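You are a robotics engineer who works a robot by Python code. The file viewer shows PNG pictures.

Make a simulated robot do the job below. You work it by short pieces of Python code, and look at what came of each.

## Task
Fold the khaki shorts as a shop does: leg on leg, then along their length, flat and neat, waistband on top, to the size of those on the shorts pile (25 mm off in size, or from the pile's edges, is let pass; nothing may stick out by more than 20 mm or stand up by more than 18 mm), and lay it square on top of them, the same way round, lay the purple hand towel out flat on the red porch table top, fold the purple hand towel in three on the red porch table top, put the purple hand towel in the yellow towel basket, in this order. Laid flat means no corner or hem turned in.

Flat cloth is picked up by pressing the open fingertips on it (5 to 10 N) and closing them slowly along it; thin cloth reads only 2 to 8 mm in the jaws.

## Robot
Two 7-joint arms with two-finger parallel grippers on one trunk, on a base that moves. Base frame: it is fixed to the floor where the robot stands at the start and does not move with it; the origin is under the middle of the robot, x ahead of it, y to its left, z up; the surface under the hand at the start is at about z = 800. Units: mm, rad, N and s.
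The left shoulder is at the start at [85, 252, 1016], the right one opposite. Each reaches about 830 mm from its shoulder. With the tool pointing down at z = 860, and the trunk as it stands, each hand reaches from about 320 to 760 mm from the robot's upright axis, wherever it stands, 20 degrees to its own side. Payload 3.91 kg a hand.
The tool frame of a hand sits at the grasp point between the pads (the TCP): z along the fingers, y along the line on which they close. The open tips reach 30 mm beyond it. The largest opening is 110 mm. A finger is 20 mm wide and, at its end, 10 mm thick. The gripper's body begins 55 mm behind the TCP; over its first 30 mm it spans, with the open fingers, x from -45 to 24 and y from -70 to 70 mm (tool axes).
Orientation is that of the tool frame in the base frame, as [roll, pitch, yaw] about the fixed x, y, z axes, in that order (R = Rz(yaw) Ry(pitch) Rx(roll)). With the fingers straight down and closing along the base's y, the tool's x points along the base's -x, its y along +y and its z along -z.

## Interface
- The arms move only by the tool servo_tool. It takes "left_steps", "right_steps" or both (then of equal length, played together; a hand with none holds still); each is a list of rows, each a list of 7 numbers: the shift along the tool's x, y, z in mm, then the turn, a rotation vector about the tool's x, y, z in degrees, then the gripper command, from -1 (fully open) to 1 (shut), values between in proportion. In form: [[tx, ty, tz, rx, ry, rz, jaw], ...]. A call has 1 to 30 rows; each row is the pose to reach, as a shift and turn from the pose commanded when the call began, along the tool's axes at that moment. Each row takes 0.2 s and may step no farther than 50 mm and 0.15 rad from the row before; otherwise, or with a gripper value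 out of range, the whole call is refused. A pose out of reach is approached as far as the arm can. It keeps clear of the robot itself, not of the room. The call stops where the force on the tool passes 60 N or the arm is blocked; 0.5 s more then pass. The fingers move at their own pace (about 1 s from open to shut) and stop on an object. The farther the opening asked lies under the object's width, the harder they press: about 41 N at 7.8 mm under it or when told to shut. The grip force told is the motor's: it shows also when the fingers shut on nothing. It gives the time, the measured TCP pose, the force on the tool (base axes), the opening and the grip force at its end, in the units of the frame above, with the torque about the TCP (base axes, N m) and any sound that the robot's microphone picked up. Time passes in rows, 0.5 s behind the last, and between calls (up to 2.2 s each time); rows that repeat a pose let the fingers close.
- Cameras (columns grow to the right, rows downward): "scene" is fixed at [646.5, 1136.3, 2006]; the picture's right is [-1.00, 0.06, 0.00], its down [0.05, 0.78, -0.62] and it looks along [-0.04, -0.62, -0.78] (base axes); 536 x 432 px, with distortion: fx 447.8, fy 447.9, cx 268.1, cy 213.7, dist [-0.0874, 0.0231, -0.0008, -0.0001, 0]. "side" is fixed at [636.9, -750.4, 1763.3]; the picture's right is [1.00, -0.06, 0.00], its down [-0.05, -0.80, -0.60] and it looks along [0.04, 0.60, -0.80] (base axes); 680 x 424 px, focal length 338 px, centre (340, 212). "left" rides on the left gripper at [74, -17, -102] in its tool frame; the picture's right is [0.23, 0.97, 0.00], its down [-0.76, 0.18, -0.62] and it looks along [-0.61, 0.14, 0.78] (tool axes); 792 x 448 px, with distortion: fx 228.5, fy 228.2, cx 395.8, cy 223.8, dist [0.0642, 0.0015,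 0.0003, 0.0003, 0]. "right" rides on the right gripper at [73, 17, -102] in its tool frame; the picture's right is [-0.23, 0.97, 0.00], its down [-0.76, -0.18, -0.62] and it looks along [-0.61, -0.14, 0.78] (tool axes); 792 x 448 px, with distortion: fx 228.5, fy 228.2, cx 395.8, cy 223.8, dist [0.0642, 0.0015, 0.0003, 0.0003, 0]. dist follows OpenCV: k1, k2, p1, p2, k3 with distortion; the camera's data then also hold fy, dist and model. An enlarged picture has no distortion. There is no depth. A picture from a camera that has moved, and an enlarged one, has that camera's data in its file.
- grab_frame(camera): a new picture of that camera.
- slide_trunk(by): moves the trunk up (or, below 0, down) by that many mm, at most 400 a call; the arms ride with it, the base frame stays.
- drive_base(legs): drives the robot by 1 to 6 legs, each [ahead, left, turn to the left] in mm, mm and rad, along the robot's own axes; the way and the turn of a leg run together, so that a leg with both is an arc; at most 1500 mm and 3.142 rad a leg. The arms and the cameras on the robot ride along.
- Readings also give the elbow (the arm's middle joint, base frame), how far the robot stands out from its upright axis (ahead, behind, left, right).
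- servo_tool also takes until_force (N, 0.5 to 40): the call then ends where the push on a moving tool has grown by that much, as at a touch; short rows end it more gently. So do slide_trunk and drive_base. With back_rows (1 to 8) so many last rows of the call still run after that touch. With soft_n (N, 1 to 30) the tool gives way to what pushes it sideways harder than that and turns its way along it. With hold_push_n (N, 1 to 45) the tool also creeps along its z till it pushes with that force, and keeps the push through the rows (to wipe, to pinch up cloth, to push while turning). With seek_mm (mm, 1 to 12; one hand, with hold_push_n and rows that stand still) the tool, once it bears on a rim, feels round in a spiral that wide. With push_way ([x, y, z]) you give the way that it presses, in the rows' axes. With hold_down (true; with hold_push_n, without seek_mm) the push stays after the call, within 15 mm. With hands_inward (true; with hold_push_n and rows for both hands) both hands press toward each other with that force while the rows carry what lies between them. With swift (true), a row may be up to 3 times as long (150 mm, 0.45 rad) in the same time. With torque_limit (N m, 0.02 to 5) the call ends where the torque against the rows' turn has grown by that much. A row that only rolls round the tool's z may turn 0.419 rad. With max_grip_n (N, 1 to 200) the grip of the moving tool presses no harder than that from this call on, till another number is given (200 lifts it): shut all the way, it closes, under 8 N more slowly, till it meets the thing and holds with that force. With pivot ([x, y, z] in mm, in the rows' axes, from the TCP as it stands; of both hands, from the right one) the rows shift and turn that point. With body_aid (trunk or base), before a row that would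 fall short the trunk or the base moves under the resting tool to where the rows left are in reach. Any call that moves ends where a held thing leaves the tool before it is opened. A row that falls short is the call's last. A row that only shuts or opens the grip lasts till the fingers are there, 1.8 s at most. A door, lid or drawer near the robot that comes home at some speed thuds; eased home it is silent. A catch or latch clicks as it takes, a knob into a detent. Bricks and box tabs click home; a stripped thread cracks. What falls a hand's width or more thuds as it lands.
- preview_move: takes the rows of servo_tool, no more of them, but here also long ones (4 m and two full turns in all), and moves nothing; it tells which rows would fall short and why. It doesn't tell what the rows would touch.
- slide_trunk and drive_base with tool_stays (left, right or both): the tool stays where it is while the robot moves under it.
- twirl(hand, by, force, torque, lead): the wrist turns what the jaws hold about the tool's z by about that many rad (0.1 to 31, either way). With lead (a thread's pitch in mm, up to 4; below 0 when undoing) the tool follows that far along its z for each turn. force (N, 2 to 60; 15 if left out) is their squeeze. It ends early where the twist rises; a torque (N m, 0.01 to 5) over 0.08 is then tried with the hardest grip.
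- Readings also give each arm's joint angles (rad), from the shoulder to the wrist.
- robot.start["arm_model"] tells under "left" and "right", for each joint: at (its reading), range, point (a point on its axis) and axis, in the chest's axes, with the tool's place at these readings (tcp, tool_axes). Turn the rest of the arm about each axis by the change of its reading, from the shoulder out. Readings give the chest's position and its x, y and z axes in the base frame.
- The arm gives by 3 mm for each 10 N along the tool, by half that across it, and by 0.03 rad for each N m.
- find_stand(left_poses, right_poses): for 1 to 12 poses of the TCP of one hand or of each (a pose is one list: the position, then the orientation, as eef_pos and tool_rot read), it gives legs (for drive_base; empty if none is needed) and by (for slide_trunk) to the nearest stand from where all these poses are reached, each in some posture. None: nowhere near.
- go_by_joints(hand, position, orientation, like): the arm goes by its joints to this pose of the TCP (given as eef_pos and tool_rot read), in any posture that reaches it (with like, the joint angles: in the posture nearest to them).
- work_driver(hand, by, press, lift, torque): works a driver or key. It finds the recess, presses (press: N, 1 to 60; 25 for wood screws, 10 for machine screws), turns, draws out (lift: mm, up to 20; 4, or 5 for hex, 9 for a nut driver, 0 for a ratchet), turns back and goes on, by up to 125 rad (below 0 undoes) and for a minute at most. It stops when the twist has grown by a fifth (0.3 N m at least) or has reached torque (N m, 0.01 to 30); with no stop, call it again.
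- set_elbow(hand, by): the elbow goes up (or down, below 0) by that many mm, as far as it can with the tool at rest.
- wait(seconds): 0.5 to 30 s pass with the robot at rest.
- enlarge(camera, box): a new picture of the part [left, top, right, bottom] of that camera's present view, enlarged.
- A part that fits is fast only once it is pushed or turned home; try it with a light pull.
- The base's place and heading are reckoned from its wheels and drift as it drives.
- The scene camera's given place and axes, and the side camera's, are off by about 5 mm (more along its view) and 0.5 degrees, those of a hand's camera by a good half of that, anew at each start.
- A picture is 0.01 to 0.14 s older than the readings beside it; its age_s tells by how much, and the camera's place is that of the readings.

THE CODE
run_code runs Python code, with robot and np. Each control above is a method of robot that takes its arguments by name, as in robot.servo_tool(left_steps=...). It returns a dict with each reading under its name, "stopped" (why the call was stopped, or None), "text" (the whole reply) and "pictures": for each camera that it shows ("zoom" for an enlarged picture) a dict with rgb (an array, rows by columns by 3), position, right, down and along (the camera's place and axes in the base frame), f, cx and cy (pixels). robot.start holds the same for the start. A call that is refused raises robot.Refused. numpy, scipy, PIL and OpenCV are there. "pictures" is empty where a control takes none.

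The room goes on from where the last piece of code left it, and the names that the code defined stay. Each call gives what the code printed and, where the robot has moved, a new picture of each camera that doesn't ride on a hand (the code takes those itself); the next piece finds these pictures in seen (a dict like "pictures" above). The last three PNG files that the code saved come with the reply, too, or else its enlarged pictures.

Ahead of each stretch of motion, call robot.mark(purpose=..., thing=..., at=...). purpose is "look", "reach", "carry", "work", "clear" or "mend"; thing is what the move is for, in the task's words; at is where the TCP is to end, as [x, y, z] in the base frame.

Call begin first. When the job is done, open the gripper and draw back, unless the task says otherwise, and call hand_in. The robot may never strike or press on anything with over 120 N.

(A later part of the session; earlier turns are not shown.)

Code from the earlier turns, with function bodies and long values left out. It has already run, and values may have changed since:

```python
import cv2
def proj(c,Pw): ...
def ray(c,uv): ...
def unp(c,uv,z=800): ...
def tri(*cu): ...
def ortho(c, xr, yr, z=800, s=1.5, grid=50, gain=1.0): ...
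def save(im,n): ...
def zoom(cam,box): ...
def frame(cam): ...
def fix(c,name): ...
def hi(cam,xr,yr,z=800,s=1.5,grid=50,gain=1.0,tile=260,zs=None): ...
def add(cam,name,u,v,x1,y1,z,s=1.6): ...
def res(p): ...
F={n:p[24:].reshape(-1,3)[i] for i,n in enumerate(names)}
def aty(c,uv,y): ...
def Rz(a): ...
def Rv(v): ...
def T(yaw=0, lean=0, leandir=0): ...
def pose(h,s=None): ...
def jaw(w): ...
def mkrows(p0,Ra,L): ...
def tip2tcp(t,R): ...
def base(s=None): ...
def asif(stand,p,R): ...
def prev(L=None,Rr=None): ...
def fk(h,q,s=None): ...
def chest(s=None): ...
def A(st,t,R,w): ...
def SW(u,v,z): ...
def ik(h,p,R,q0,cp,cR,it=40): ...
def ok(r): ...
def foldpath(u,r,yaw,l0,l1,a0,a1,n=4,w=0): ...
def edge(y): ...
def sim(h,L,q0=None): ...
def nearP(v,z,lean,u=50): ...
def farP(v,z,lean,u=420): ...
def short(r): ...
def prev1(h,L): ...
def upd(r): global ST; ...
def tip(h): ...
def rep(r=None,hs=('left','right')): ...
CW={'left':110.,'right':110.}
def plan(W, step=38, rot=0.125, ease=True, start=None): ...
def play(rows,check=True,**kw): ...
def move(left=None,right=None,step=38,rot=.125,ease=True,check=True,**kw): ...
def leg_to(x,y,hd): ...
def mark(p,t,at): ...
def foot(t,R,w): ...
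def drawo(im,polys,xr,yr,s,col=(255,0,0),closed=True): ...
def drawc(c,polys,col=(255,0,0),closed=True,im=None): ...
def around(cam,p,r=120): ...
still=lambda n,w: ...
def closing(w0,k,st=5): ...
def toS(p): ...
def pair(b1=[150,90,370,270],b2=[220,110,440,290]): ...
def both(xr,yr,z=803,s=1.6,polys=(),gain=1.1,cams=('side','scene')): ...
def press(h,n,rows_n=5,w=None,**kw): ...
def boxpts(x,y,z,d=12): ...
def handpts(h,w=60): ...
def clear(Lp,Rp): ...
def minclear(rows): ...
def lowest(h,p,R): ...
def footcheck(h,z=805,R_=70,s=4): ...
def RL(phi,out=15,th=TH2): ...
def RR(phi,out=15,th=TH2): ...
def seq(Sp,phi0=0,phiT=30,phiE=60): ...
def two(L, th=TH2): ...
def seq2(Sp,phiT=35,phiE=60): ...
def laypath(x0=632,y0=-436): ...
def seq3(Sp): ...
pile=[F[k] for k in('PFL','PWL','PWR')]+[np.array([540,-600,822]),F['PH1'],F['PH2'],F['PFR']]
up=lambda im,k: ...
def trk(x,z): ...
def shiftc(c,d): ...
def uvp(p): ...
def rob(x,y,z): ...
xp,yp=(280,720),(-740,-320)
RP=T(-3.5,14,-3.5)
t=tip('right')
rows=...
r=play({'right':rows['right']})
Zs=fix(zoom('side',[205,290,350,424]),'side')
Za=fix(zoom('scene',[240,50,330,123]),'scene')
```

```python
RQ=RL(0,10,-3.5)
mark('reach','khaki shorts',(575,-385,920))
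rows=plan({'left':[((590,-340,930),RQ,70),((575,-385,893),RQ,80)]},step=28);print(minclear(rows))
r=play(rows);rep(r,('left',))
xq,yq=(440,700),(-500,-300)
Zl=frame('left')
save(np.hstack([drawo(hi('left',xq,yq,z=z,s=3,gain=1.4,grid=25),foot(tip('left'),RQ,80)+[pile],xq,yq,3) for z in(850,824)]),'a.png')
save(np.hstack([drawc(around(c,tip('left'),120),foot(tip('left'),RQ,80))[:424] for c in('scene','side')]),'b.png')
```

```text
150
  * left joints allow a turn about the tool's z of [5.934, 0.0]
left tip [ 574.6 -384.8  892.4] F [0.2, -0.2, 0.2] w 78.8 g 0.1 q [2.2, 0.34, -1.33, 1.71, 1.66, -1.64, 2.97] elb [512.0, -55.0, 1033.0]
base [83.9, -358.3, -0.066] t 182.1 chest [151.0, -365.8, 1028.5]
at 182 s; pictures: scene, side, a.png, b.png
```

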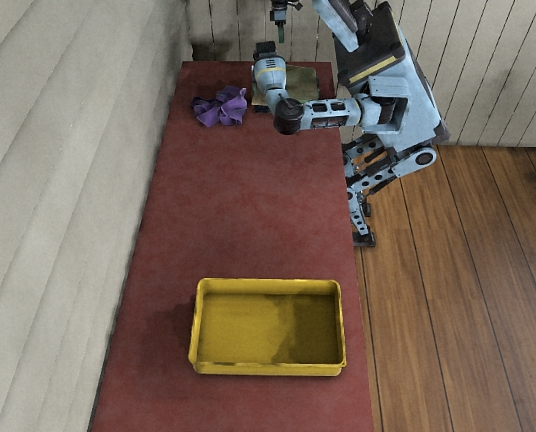

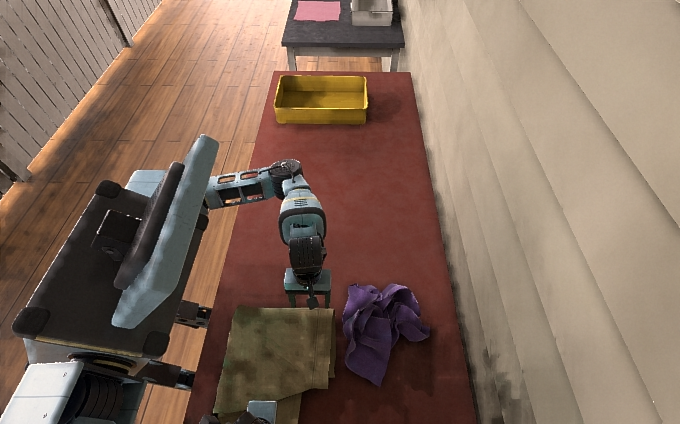

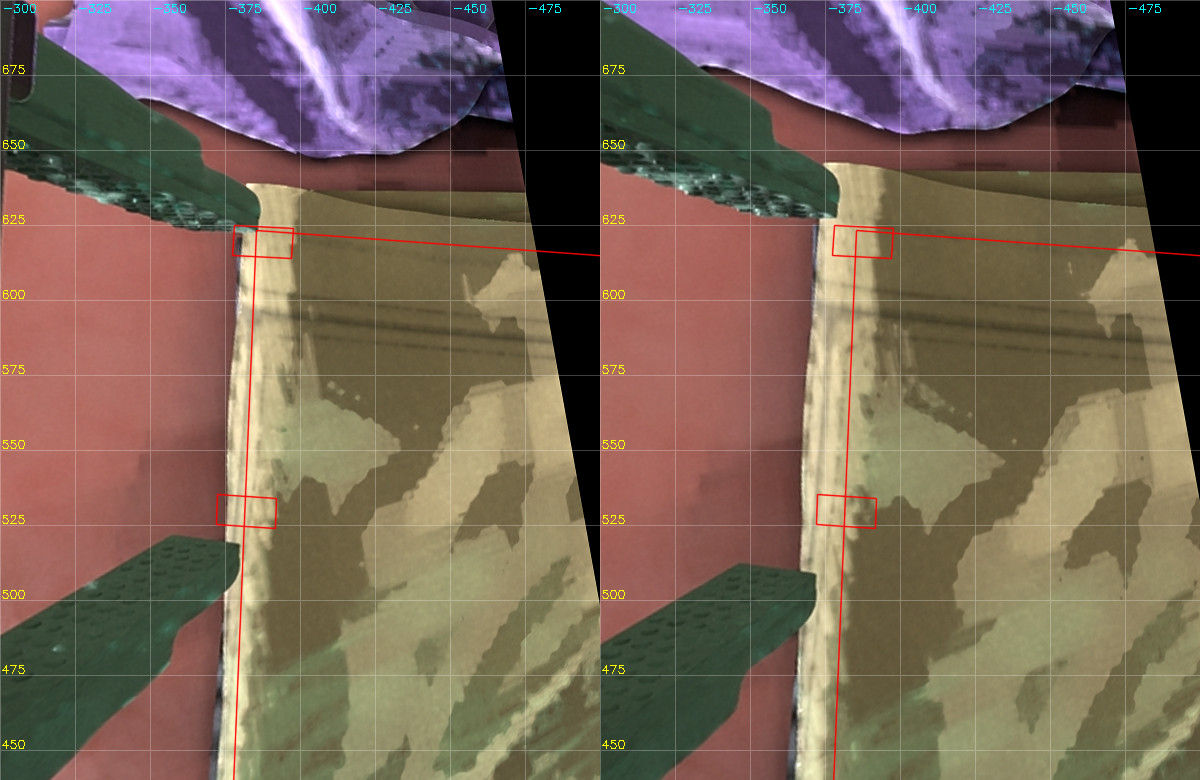

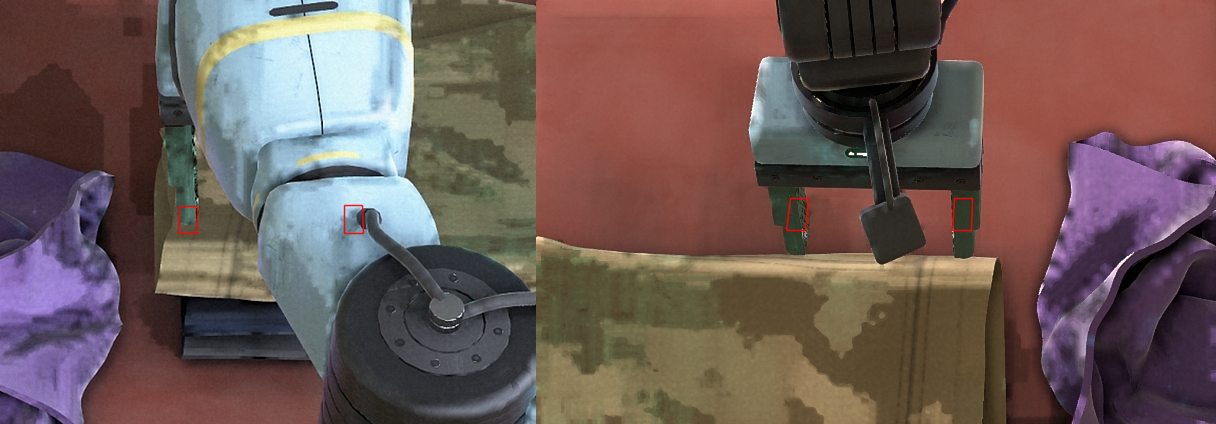

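```python
RQ=RL(0,8,-0.5)
mark('work','khaki shorts',(567,-392,862))
r=move(left=[((568,-392,870),RQ,80),((567,-391,842),RQ,80)],step=14)
r=press('left',15,12,push_way=[-.14,0,.99]);rep(r,('left',))
save(zoom('left',[200,20,600,250])['rgb'],'a.png')
t=tip('left')
r=move(left=[(t+[0,0,40],RQ,80),(t+[60,90,110],RL(6,10,4),60)],step=30);rep(r,('left',))
Zs=fix(zoom('side',[205,290,350,424]),'side');Za=fix(zoom('scene',[240,50,330,123]),'scene')
save(up(Zs['rgb'],1.7),'b.png');save(frame('left')['rgb'],'c.png')
```

```text
* left_mean force [-2.05, -0.55, 12.69]
  * right_mean force [-0.08, 0.02, -0.19]
  * left joints allow a turn about the tool's z of [5.934, 0.0]
left tip [ 567.1 -392.2  840.7] F [-2.7, -0.4, 14.5] w 78.4 g 0.1 q [2.44, 0.32, -1.76, 1.75, 1.81, -1.28, 3.02] elb [504.0, -61.0, 1096.0]
base [83.9, -358.3, -0.067] t 186.2 chest [149.9, -365.7, 1029.2]
  * left joints allow a turn about the tool's z of [5.76, -0.175]
left tip [ 628.4 -301.6  943. ] F [0.4, -0.1, 0.2] w 60.8 g 0.0 q [2.6, 0.54, -1.7, 1.7, 1.89, -1.42, 2.84] elb [470.0, 11.0, 1135.0]
base [83.9, -358.3, -0.067] t 188.2 chest [151.2, -365.8, 1027.9]
at 188 s; pictures: scene, side, a.png, b.png, c.png
```

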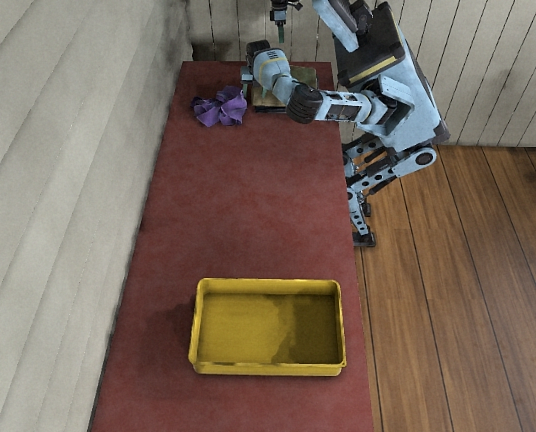

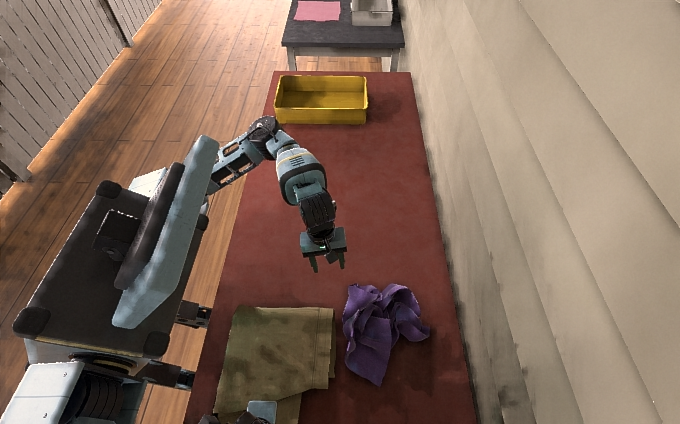

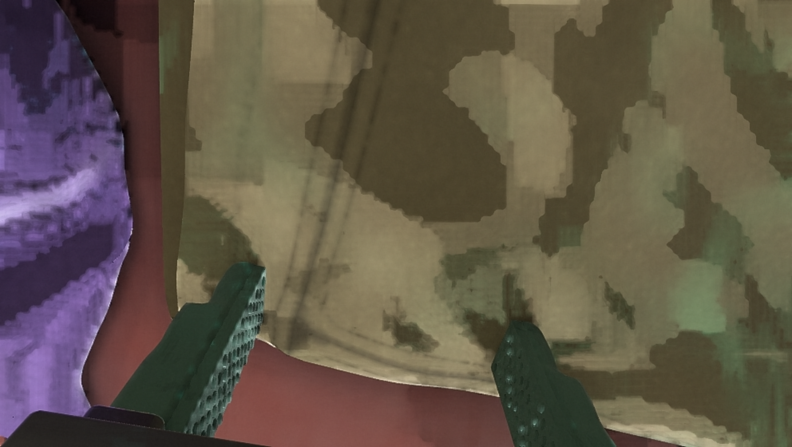

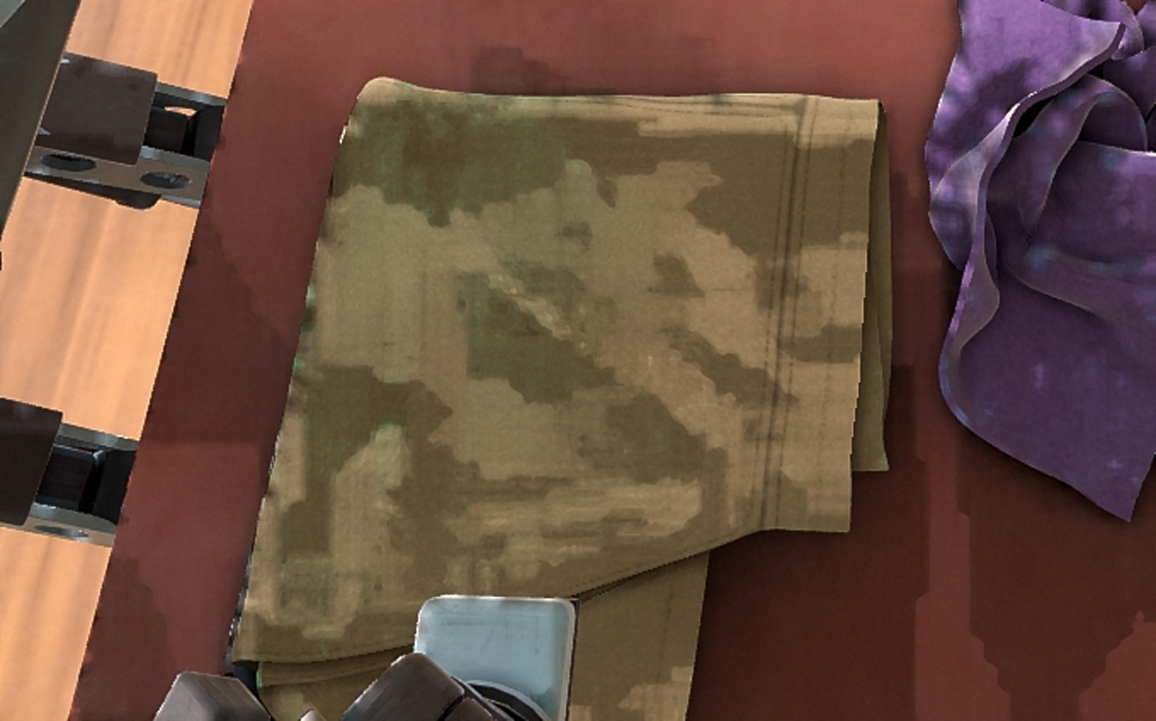

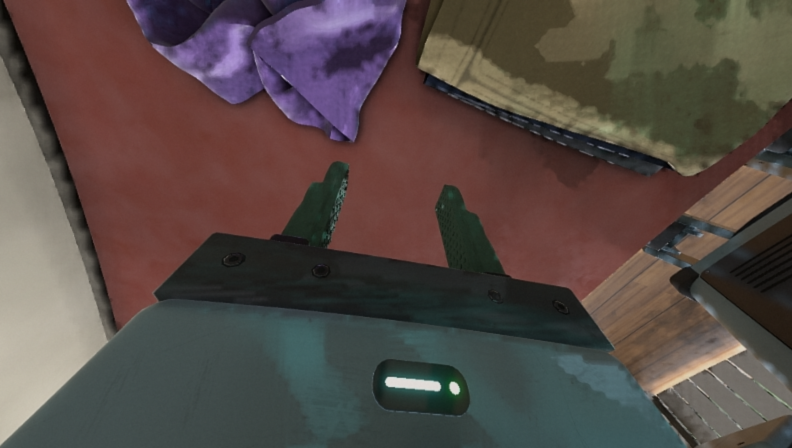

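```python
Zl=shiftc(zoom('left',[400,0,620,150]),(0,-12,0));Zs2=fix(zoom('side',[280,298,345,345]),'side')
save(up(drawc(Zl,[pile]),1.5),'a.png');save(up(Zs2['rgb'],1.5),'b.png')
print(Zl['position'])
```

```text
[ 634.7 -364.1 1086.8]
at 188 s; pictures: a.png, b.png
```

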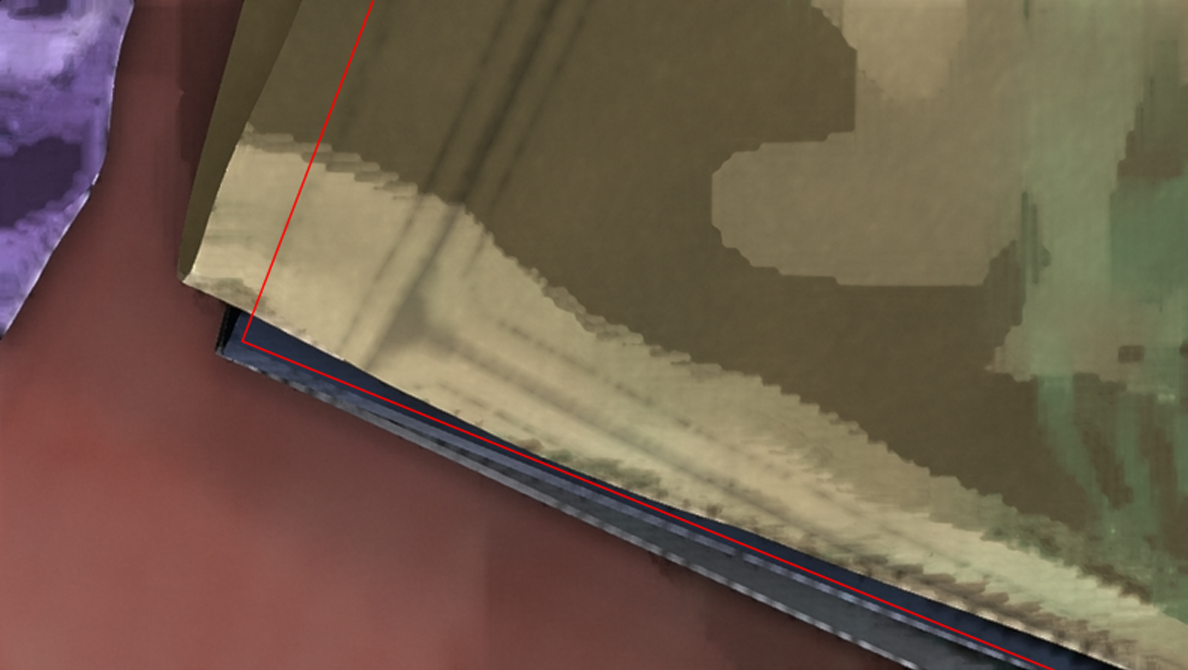

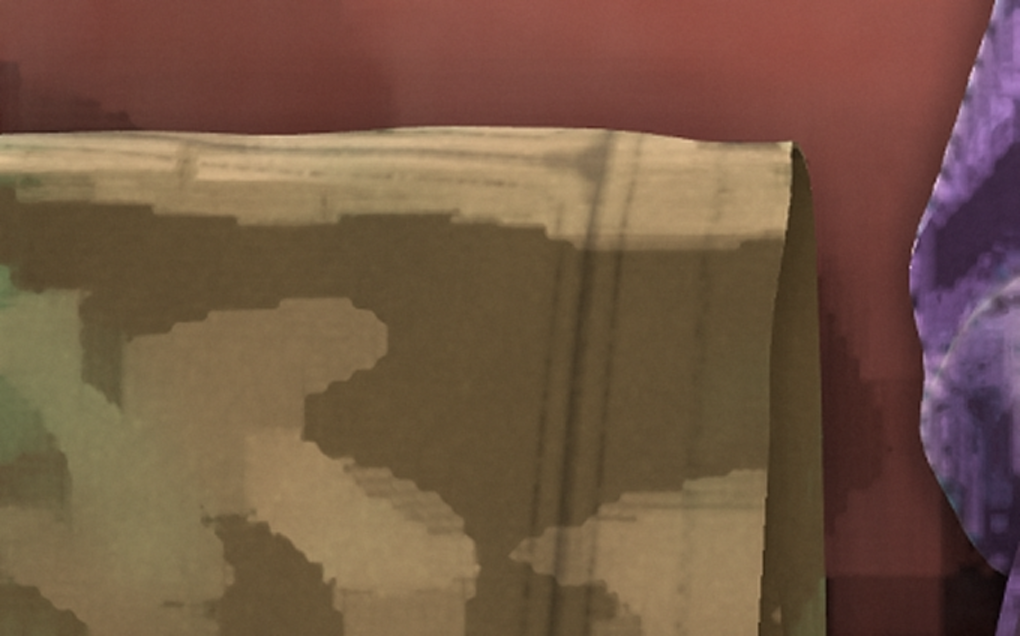

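```python
dd=F['PWL']-unp(Zl,(228/1.5,345/1.5),F['PWL'][2]);print(dd)
Zl2=shiftc(Zl,dd)
for n,a,b_ in[('T',(410,328),(590,160)),('shadow at edge',(245,140),(783,243)),('shadow at seam',(462,205),(592,247)),('tip of loop',(186,282),(797,143))]:
    p,e=tri((Zl2,np.array(a)/1.5),(Zs2,np.array(b_)/1.5));print(n,p.round(),e)
```

```text
[-2.5518388 -1.5887235  0.       ]
T [ 593. -396.  847.] [0.7, 0.7]
shadow at edge [ 633. -415.  843.] [0.5, 0.5]
shadow at seam [ 593. -415.  849.] [1.1, 1.1]
tip of loop [ 636. -392.  838.] [0.8, 0.8]
at 188 s; pictures: none, as the robot has not moved
```

```python
Zl=shiftc(zoom('left',[410,0,792,216]),np.array([0,-12,0])+dd);Zs=fix(zoom('side',[215,298,345,380]),'side')
xq,yq=(335,655),(-520,-350)
ims=[np.hstack([ortho(c,xq,yq,z,2.2,50,1.5) for c in(Zl,Zs)]) for z in(848,)]
save(ims[0],'a.png')
def gray(c,z):
    g=ortho(c,xq,yq,z,1.5,0).astype(np.float32).mean(2)
    return cv2.GaussianBlur(g,(0,0),1)-cv2.GaussianBlur(g,(0,0),8)
zs=np.arange(828,872,1.5);sc_=[]
for z in zs:
    a,b_=gray(Zl,z),gray(Zs,z);f=lambda m:cv2.GaussianBlur(m,(0,0),11)
    sc_.append(f(a*b_)/np.sqrt(f(a*a)*f(b_*b_)+1e-3))
sc_=np.array(sc_);H_=zs[sc_.argmax(0)];Q=sc_.max(0)
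print('     ',list(range(-385,-510,-15)))
for x in range(630,350,-20):
    print(x,' '.join(('%4d'%H_[int((xq[1]-x)*1.5),int((yq[1]-y)*1.5)] if Q[int((xq[1]-x)*1.5),int((yq[1]-y)*1.5)]>.6 else '   .') for y in range(-385,-510,-15)))
```

```text
[-385, -400, -415, -430, -445, -460, -475, -490, -505]
630  838  840  844    .    .    .    .    .    .
610  840  840  847    .    .    .    .    .    .
590  841  843  849  847    .    .    .    .    .
570  840    .  849    .    .    .    .    .    .
550  840    .  844  847    .    .    .    .    .
530  838  844  846  846  847    .    .    .    .
510  843  852  850  849    .    .    .    .    .
490  844  852  852  850  850    .    .    .    .
470  853  855  853  850  849  849    .    .    .
450    .  856    .  849  849  849  850    .    .
430    .  859    .  850  850  850  850    .    .
410  859  861    .  850  850  852    .    .    .
390    .    .    .  852  850    .    .    .    .
370    .    .    .    .    .    .    .    .    .
at 188 s; pictures: a.png
```

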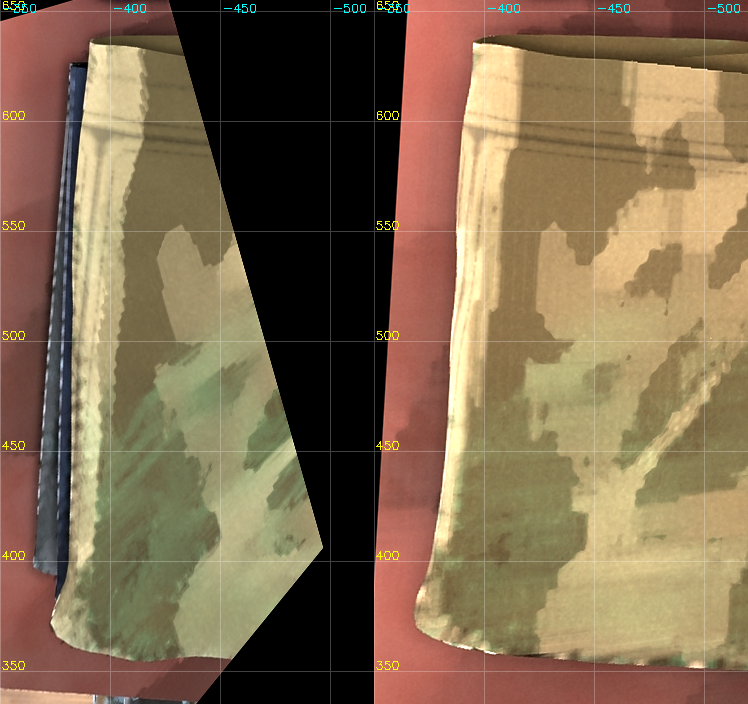

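```python
for yw,ln,ld in[(100,8,100),(110,10,110),(110,15,60),(120,18,40),(130,10,130)]:
    RQ=T(yw,ln,ld)
    L=[((480,-350,910),RQ,30),((412,-378,875),RQ,24),((410,-378,838),RQ,24),((420,-370,885),RQ,24)]
    print(yw,ln,ld,prev1('left',[(tip2tcp(t,R),R,w) for t,R,w in L]))
```

```text
100 8 100 ['l:row 1, 2, 3, 4 (row 1: joint 1, 7 at its end (1 is at the shoulder); s']
110 10 110 ['l:row 1, 2, 3, 4 (row 1: joint 1, 7 at its end (1 is at the shoulder); s']
110 15 60 ['l:row 1, 2, 3, 4 (row 1: joint 1, 7 at its end (1 is at the shoulder); s']
120 18 40 ['l:row 1, 2, 3, 4 (row 1: joint 1, 7 at its end (1 is at the shoulder); s']
130 10 130 ['l:row 1, 2, 3, 4 (row 1: joint 1, 7 at its end (1 is at the shoulder); s']
at 188 s; pictures: scene, side
```

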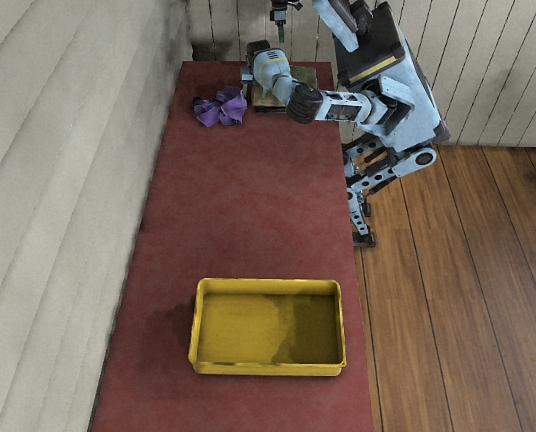

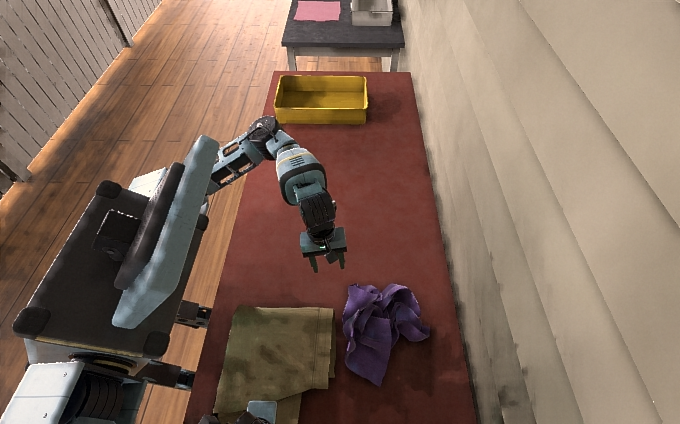

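```python
best=None
for yw,ln,ld in[(30,4,90),(10,4,90),(50,4,90),(30,10,30),(10,10,10)]:
    RQ=T(yw,ln,ld)
    L=[((500,-345,915),T((yw+91)/2,6,90),20),((414,-378,878),RQ,0),((410,-379,838),RQ,0),((416,-374,880),RQ,0),((520,-300,940),RQ,0)]
    s=prev1('left',[(tip2tcp(t,R),R,w) for t,R,w in L]);print(yw,ln,ld,s)
    if not s and best is None: best=(RQ,L)
if best:
    RQ,L=best
    rows=plan({'left':L[:2]+[((410,-379,846),RQ,0)]},step=30);print(minclear(rows))
    mark('work','khaki shorts',(410,-379,868))
    r=play(rows);r=press('left',12,10);rep(r,('left',))
    save(zoom('left',[200,20,600,250])['rgb'],'a.png')
```

```text
30 4 90 []
10 4 90 []
50 4 90 []
30 10 30 []
10 10 10 []
165
  * left_mean force [0.24, 1.75, 8.31]
  * right_mean force [-0.14, -0.06, -0.21]
  * left joints allow a turn about the tool's z of [5.411, -0.698]
left tip [ 409.6 -379.8  839.8] F [0.4, 2.0, 11.3] w 0.0 g 32.0 q [2.49, 0.27, -1.68, 2.22, 1.77, -1.31, 2.5] elb [501.0, -75.0, 1113.0]
base [83.9, -358.3, -0.067] t 193.2 chest [150.9, -365.6, 1027.8]
at 193 s; pictures: scene, side, a.png
```

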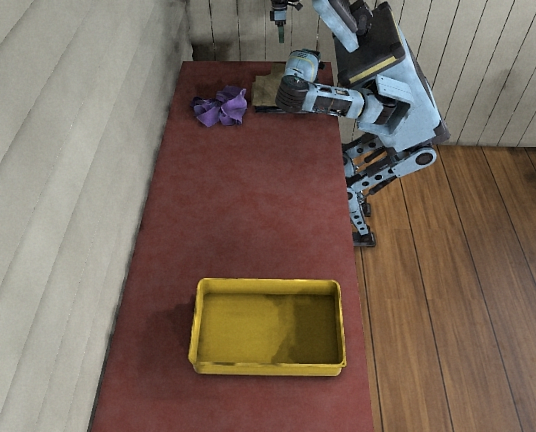

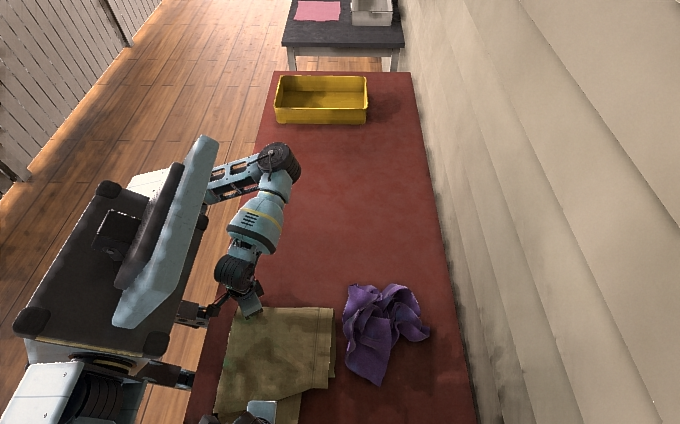

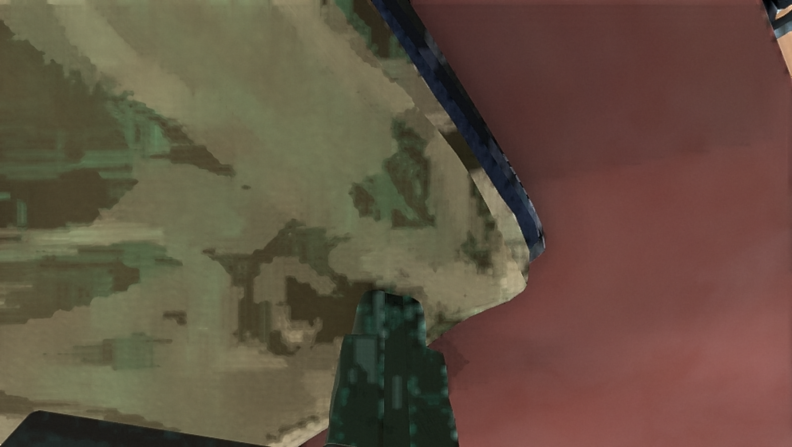

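```python
Ta=fix(zoom('scene',[183,78,255,134]),'scene');Tb=fix(zoom('side',[332,275,442,395]),'side')
Tb1=fix(zoom('side',[334,278,440,344]),'side');Tb2=fix(zoom('side',[334,326,440,392]),'side')
def bright(im,g=0.75): return (255*(im/255.)**g).astype(np.uint8)
save(up(bright(Ta['rgb']),2.2),'a.png');save(up(bright(Tb1['rgb']),1.9),'b.png');save(up(bright(Tb2['rgb']),1.9),'c.png')
```

```text
at 193 s; pictures: a.png, b.png, c.png
```

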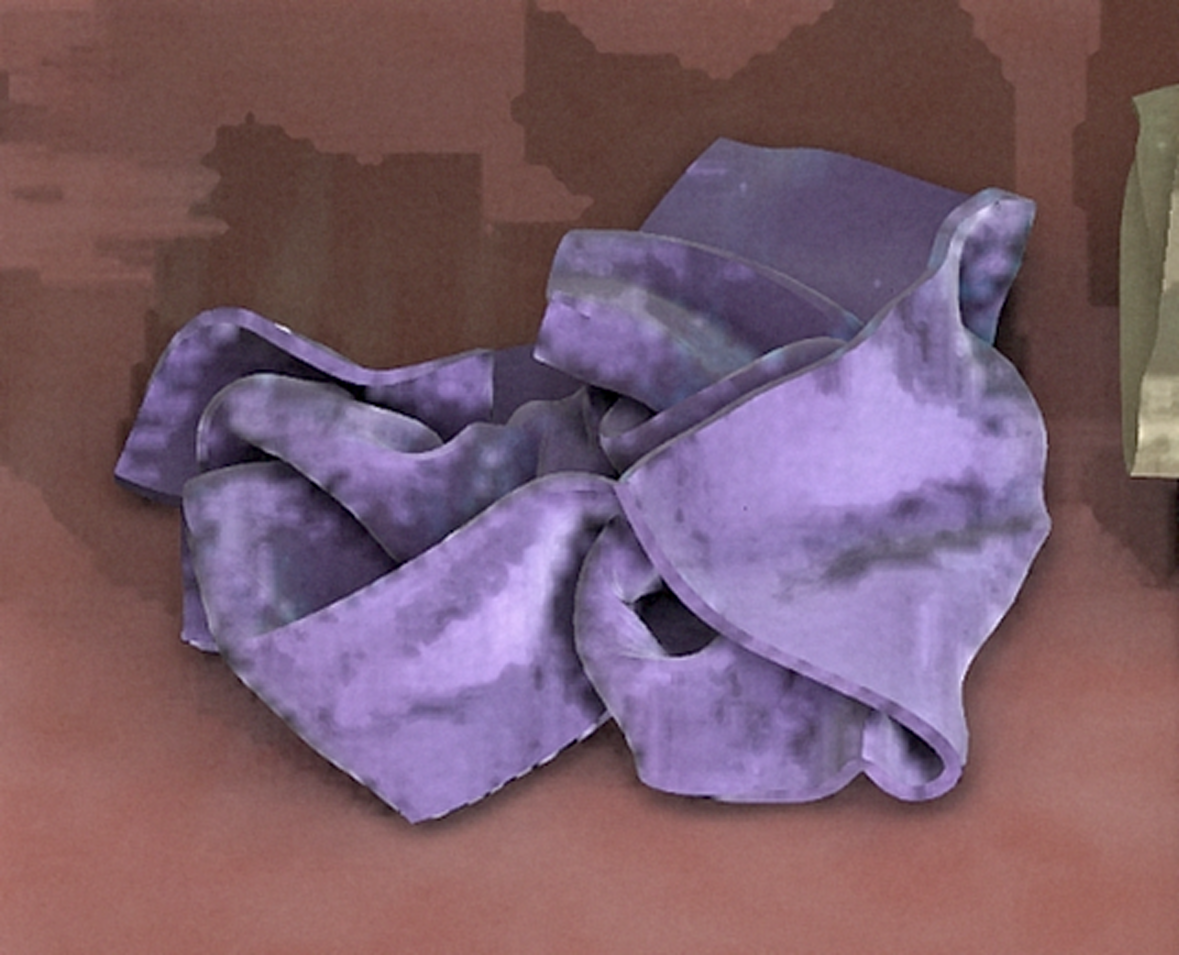

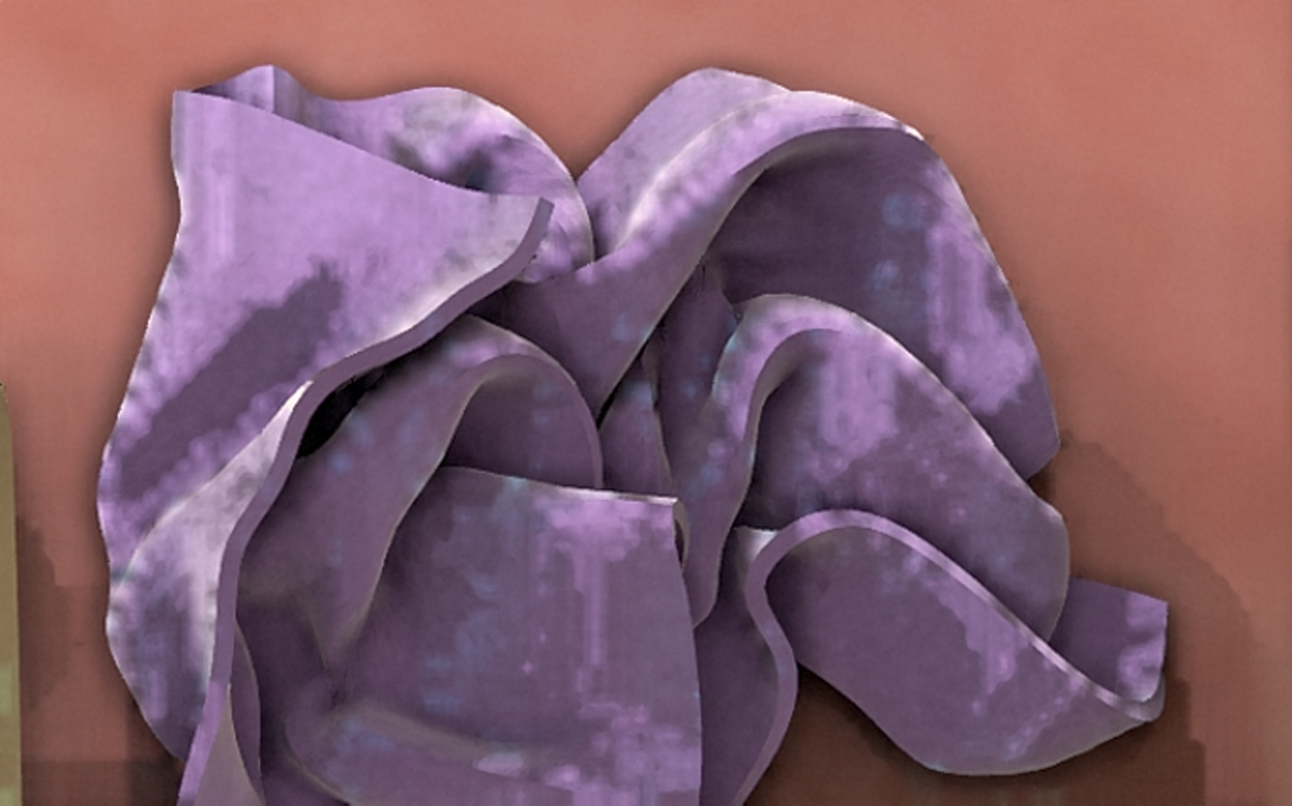

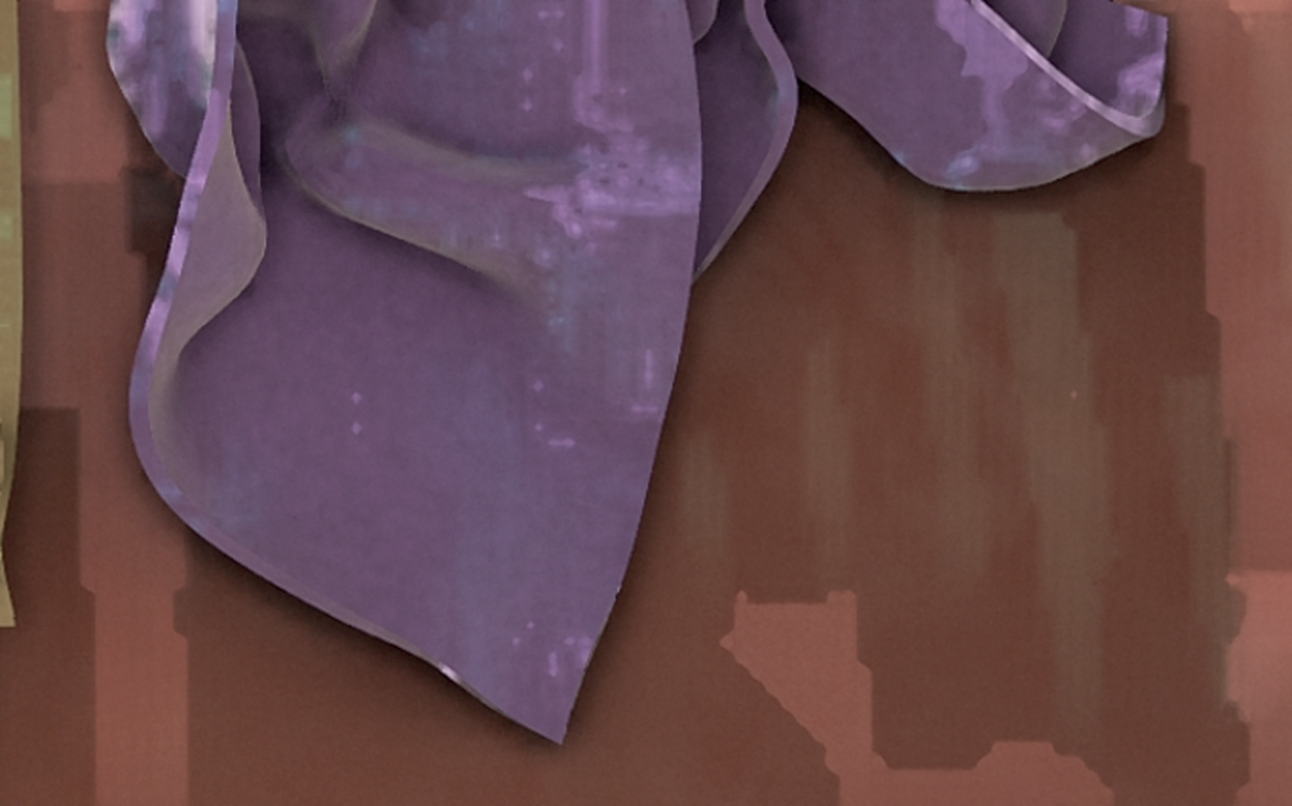

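```python
ka,kb=2.2,1.9
def t2(a,b_,cam=None): 
    p,e=tri((Ta,np.array(a)/ka),(cam or Tb1,np.array(b_)/kb));return p,e
C1,e=t2((618,483),(546,202));print('C1',C1.round(),e)
C2,e=t2((720,138),(563,744),Tb2);print('C2',C2.round(),e)
C3,e=t2((115,475),(1167,603));print('C3',C3.round(),e)
def epi(a,poly,cam):
    # best match of a scene pixel on a side-view polyline
    best=None
    for p0,p1 in zip(poly[:-1],poly[1:]):
        for s in np.linspace(0,1,30):
            q=np.array(p0)*(1-s)+np.array(p1)*s;p,e=t2(a,q,cam)
            if best is None or e[0]<best[1] : best=(p,e[0])
    return best[0].round(),best[1]
e1=[(546,202),(515,262),(440,312),(310,385),(270,480),(232,560),(218,690),(185,800)]
for a in[(660,450),(720,412),(790,375),(860,335),(925,275)]: print('edge to C2',epi(a,e1,Tb1))
e2=[(546,202),(470,190),(400,165),(280,118),(178,92)]
for a in[(640,540),(690,605),(760,655),(850,695),(930,735)]: print('other edge',epi(a,e2,Tb1))
print('C2 edges',[unp(Tb2,np.array(q)/kb,803).round() for q in[(450,675),(190,530),(140,420),(620,590),(660,440),(690,290)]])
```

```text
C1 [ 766. -366.  859.] [0.3, 0.3]
C2 [ 746. -592.  802.] [0.7, 0.7]
C3 [ 905. -450.  804.] [0.7, 0.7]
edge to C2 (array([ 756., -381.,  857.]), 0.1)
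edge to C2 (array([ 740., -391.,  860.]), 0.1)
edge to C2 (array([ 722., -401.,  863.]), 0.0)
edge to C2 (array([ 704., -415.,  865.]), 0.0)
edge to C2 (array([ 687., -445.,  860.]), 0.1)
other edge (array([ 762., -359.,  846.]), 0.1)
other edge (array([ 750., -350.,  832.]), 0.1)
other edge (array([ 733., -338.,  825.]), 0.2)
other edge (array([ 711., -325.,  821.]), 0.0)
other edge (array([ 691., -316.,  815.]), 0.2)
C2 edges [array([ 724., -578.,  803.]), array([ 671., -546.,  803.]), array([ 662., -523.,  803.]), array([ 763., -563.,  803.]), array([ 775., -534.,  803.]), array([ 787., -503.,  803.])]
at 193 s; pictures: none, as the robot has not moved
```

```python
oL=np.array([2.5,13.5,0.]);oR=np.array([4,26,-3.])   # told = true + o
e1v=np.array([-.72,-.69,0]);nin=np.array([-.69,.72,0])
GL=C1+16*e1v+11*nin+oL
RGL=Rv(np.array([np.sin(np.radians(45)),np.cos(np.radians(45)),0])*8)@T(44,12,224)
print(RGL.round(2))
s2=np.array([np.cos(np.radians(148)),np.sin(np.radians(148)),0]);l2=np.array([np.cos(np.radians(60)),np.sin(np.radians(60)),0])
GR=C2+34*s2+17*l2+oR
RGR=T(-122,25,238)
t=tip('left');pr=tip('right')
rows=plan({'left':[(t+[3,2,38],pose('left')[1],0),((560,-345,925),T(36,6,180),20),((GL[0],GL[1],900),RGL,36)],
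           'right':[(pr+[20,5,0],T(-20,10,285),55),((620,-630,925),T(-75,16,260),50),((GR[0]-14,GR[1]-22,862),RGR,46)]},step=34)
print(minclear(rows))
mark('reach','purple hand towel',(GL[0],GL[1],930))
r=play(rows);rep(r)
save(np.vstack([zoom('left',[220,0,580,215])['rgb'],zoom('right',[220,0,580,215])['rgb']]),'a.png')
xq,yq=(690,830),(-430,-290)
im1=drawo(hi('left',xq,yq,z=857,s=4,gain=1.3,grid=25),foot(np.array([GL[0],GL[1],857]),RGL,36),xq,yq,4)
xq,yq=(660,800),(-610,-470)
im2=drawo(hi('right',xq,yq,z=801,s=4,gain=1.5,grid=25),foot(GR,RGR,46),xq,yq,4)
save(np.hstack([im1,im2]),'b.png')
```

```text
[[-0.72 -0.69  0.05]
 [-0.66  0.71  0.24]
 [-0.2   0.14 -0.97]]
45
  * left joints allow a turn about the tool's z of [4.363, -1.396]
  * right joints allow a turn about the tool's z of [3.665, -2.618]
left tip [ 749.6 -355.3  895.9] F [-0.2, 0.0, 0.4] w 35.8 g 0.0 q [2.4, -0.17, -1.82, 0.52, 1.71, -1.75, 1.48] elb [494.0, -221.0, 1082.0]
right tip [ 714.8 -555.8  861. ] F [-0.1, 0.2, -0.1] w 47.6 g 0.0 q [2.32, 0.66, -1.66, 1.46, -1.33, 1.17, -0.3] elb [418.0, -816.0, 1054.0]
base [83.8, -358.3, -0.066] t 197.5 chest [150.9, -365.5, 1028.7]
at 197 s; pictures: scene, side, a.png, b.png
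```

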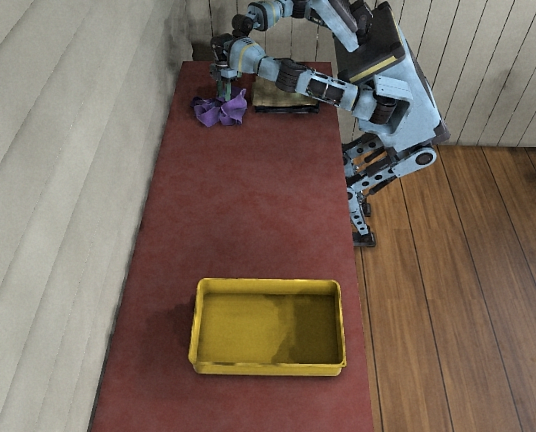

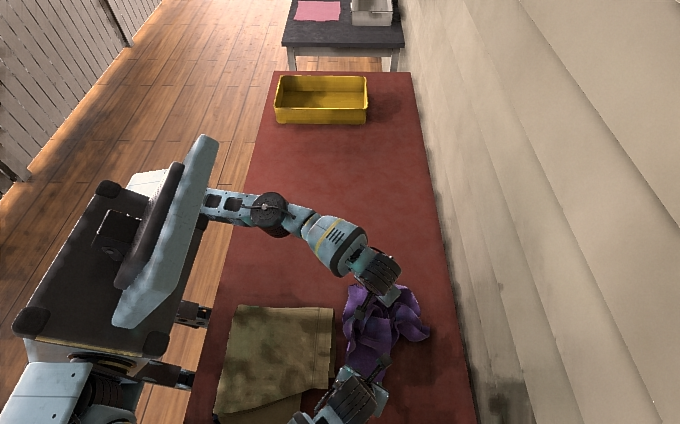

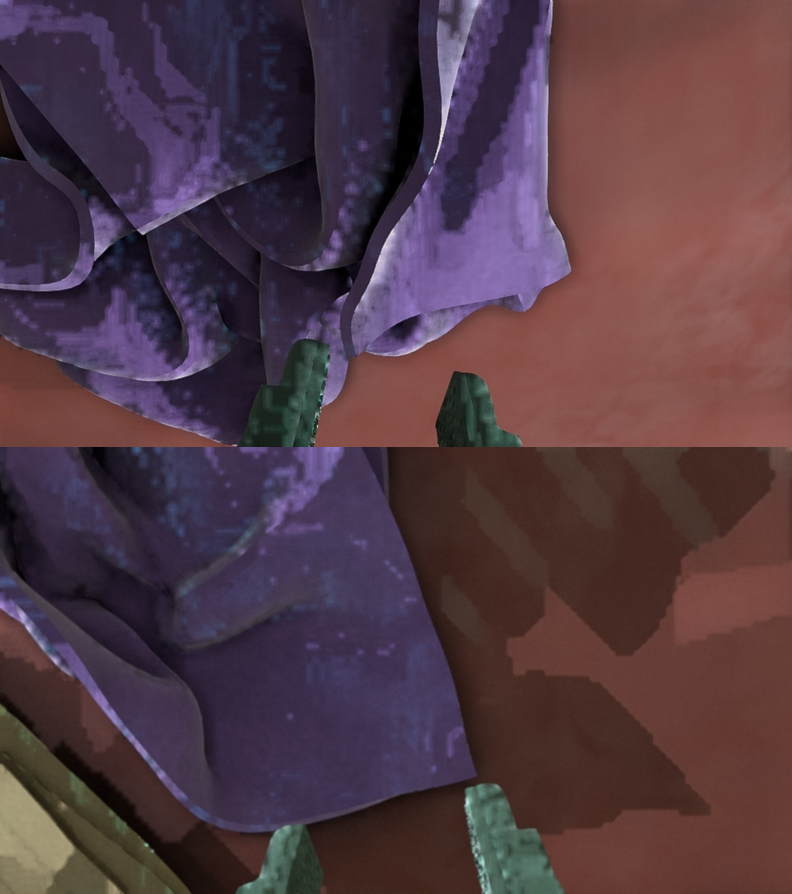

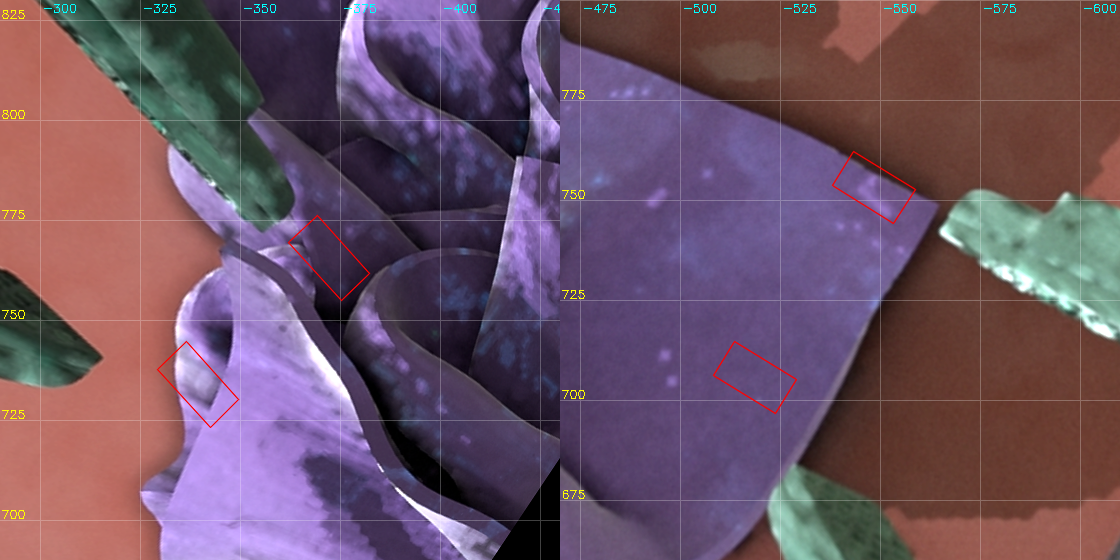

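```python
import inspect
print(CW, tip('left'), tip('right'), base())
print(GL,GR,C1,C2,C3,e1v,nin,s2,l2,oL,oR)
```

```text
{'left': np.float64(36.0), 'right': np.float64(46.0)} [ 749.59850681 -355.26997311  895.89815824] [ 714.84802676 -555.77605095  861.01896167] [ 8.380e+01 -3.583e+02 -6.600e-02]
[ 749.80960932 -355.81141995  858.64868883] [ 729.54279187 -533.45694748  798.64088914] [ 766.41960932 -366.19141995  858.64868883] [ 745.87642714 -592.19663433  801.64088914] [ 905.36802387 -449.69708969  804.384138  ] [-0.72 -0.69  0.  ] [-0.69  0.72  0.  ] [-0.8480481   0.52991926  0.        ] [0.5       0.8660254 0.       ] [ 2.5 13.5  0. ] [ 4. 26. -3.]
at 197 s; pictures: none, as the robot has not moved
```

```python
im=both((600,960),(-680,-240),z=815,s=1.8,gain=1.3);save(im,'a.png')
s_=frame('side');c_=frame('scene')
save(np.hstack([up(s_['rgb'],1)[:424],c_['rgb'][:424]]) if False else np.hstack([s_['rgb'][:424],c_['rgb'][:424]]),'b.png')
save(np.vstack([frame('left')['rgb'],frame('right')['rgb']]),'c.png')
rep()
```

```text
left tip [ 749.6 -355.3  895.9] F [-0.2, 0.0, 0.4] w 35.8 g 0.0 q [2.4, -0.17, -1.82, 0.52, 1.71, -1.75, 1.48] elb [494.0, -221.0, 1082.0]
right tip [ 714.8 -555.8  861. ] F [-0.1, 0.2, -0.1] w 47.6 g 0.0 q [2.32, 0.66, -1.66, 1.46, -1.33, 1.17, -0.3] elb [418.0, -816.0, 1054.0]
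base [83.8, -358.3, -0.066] t 197.5 chest [150.9, -365.5, 1028.7]
at 197 s; pictures: a.png, b.png, c.png
```

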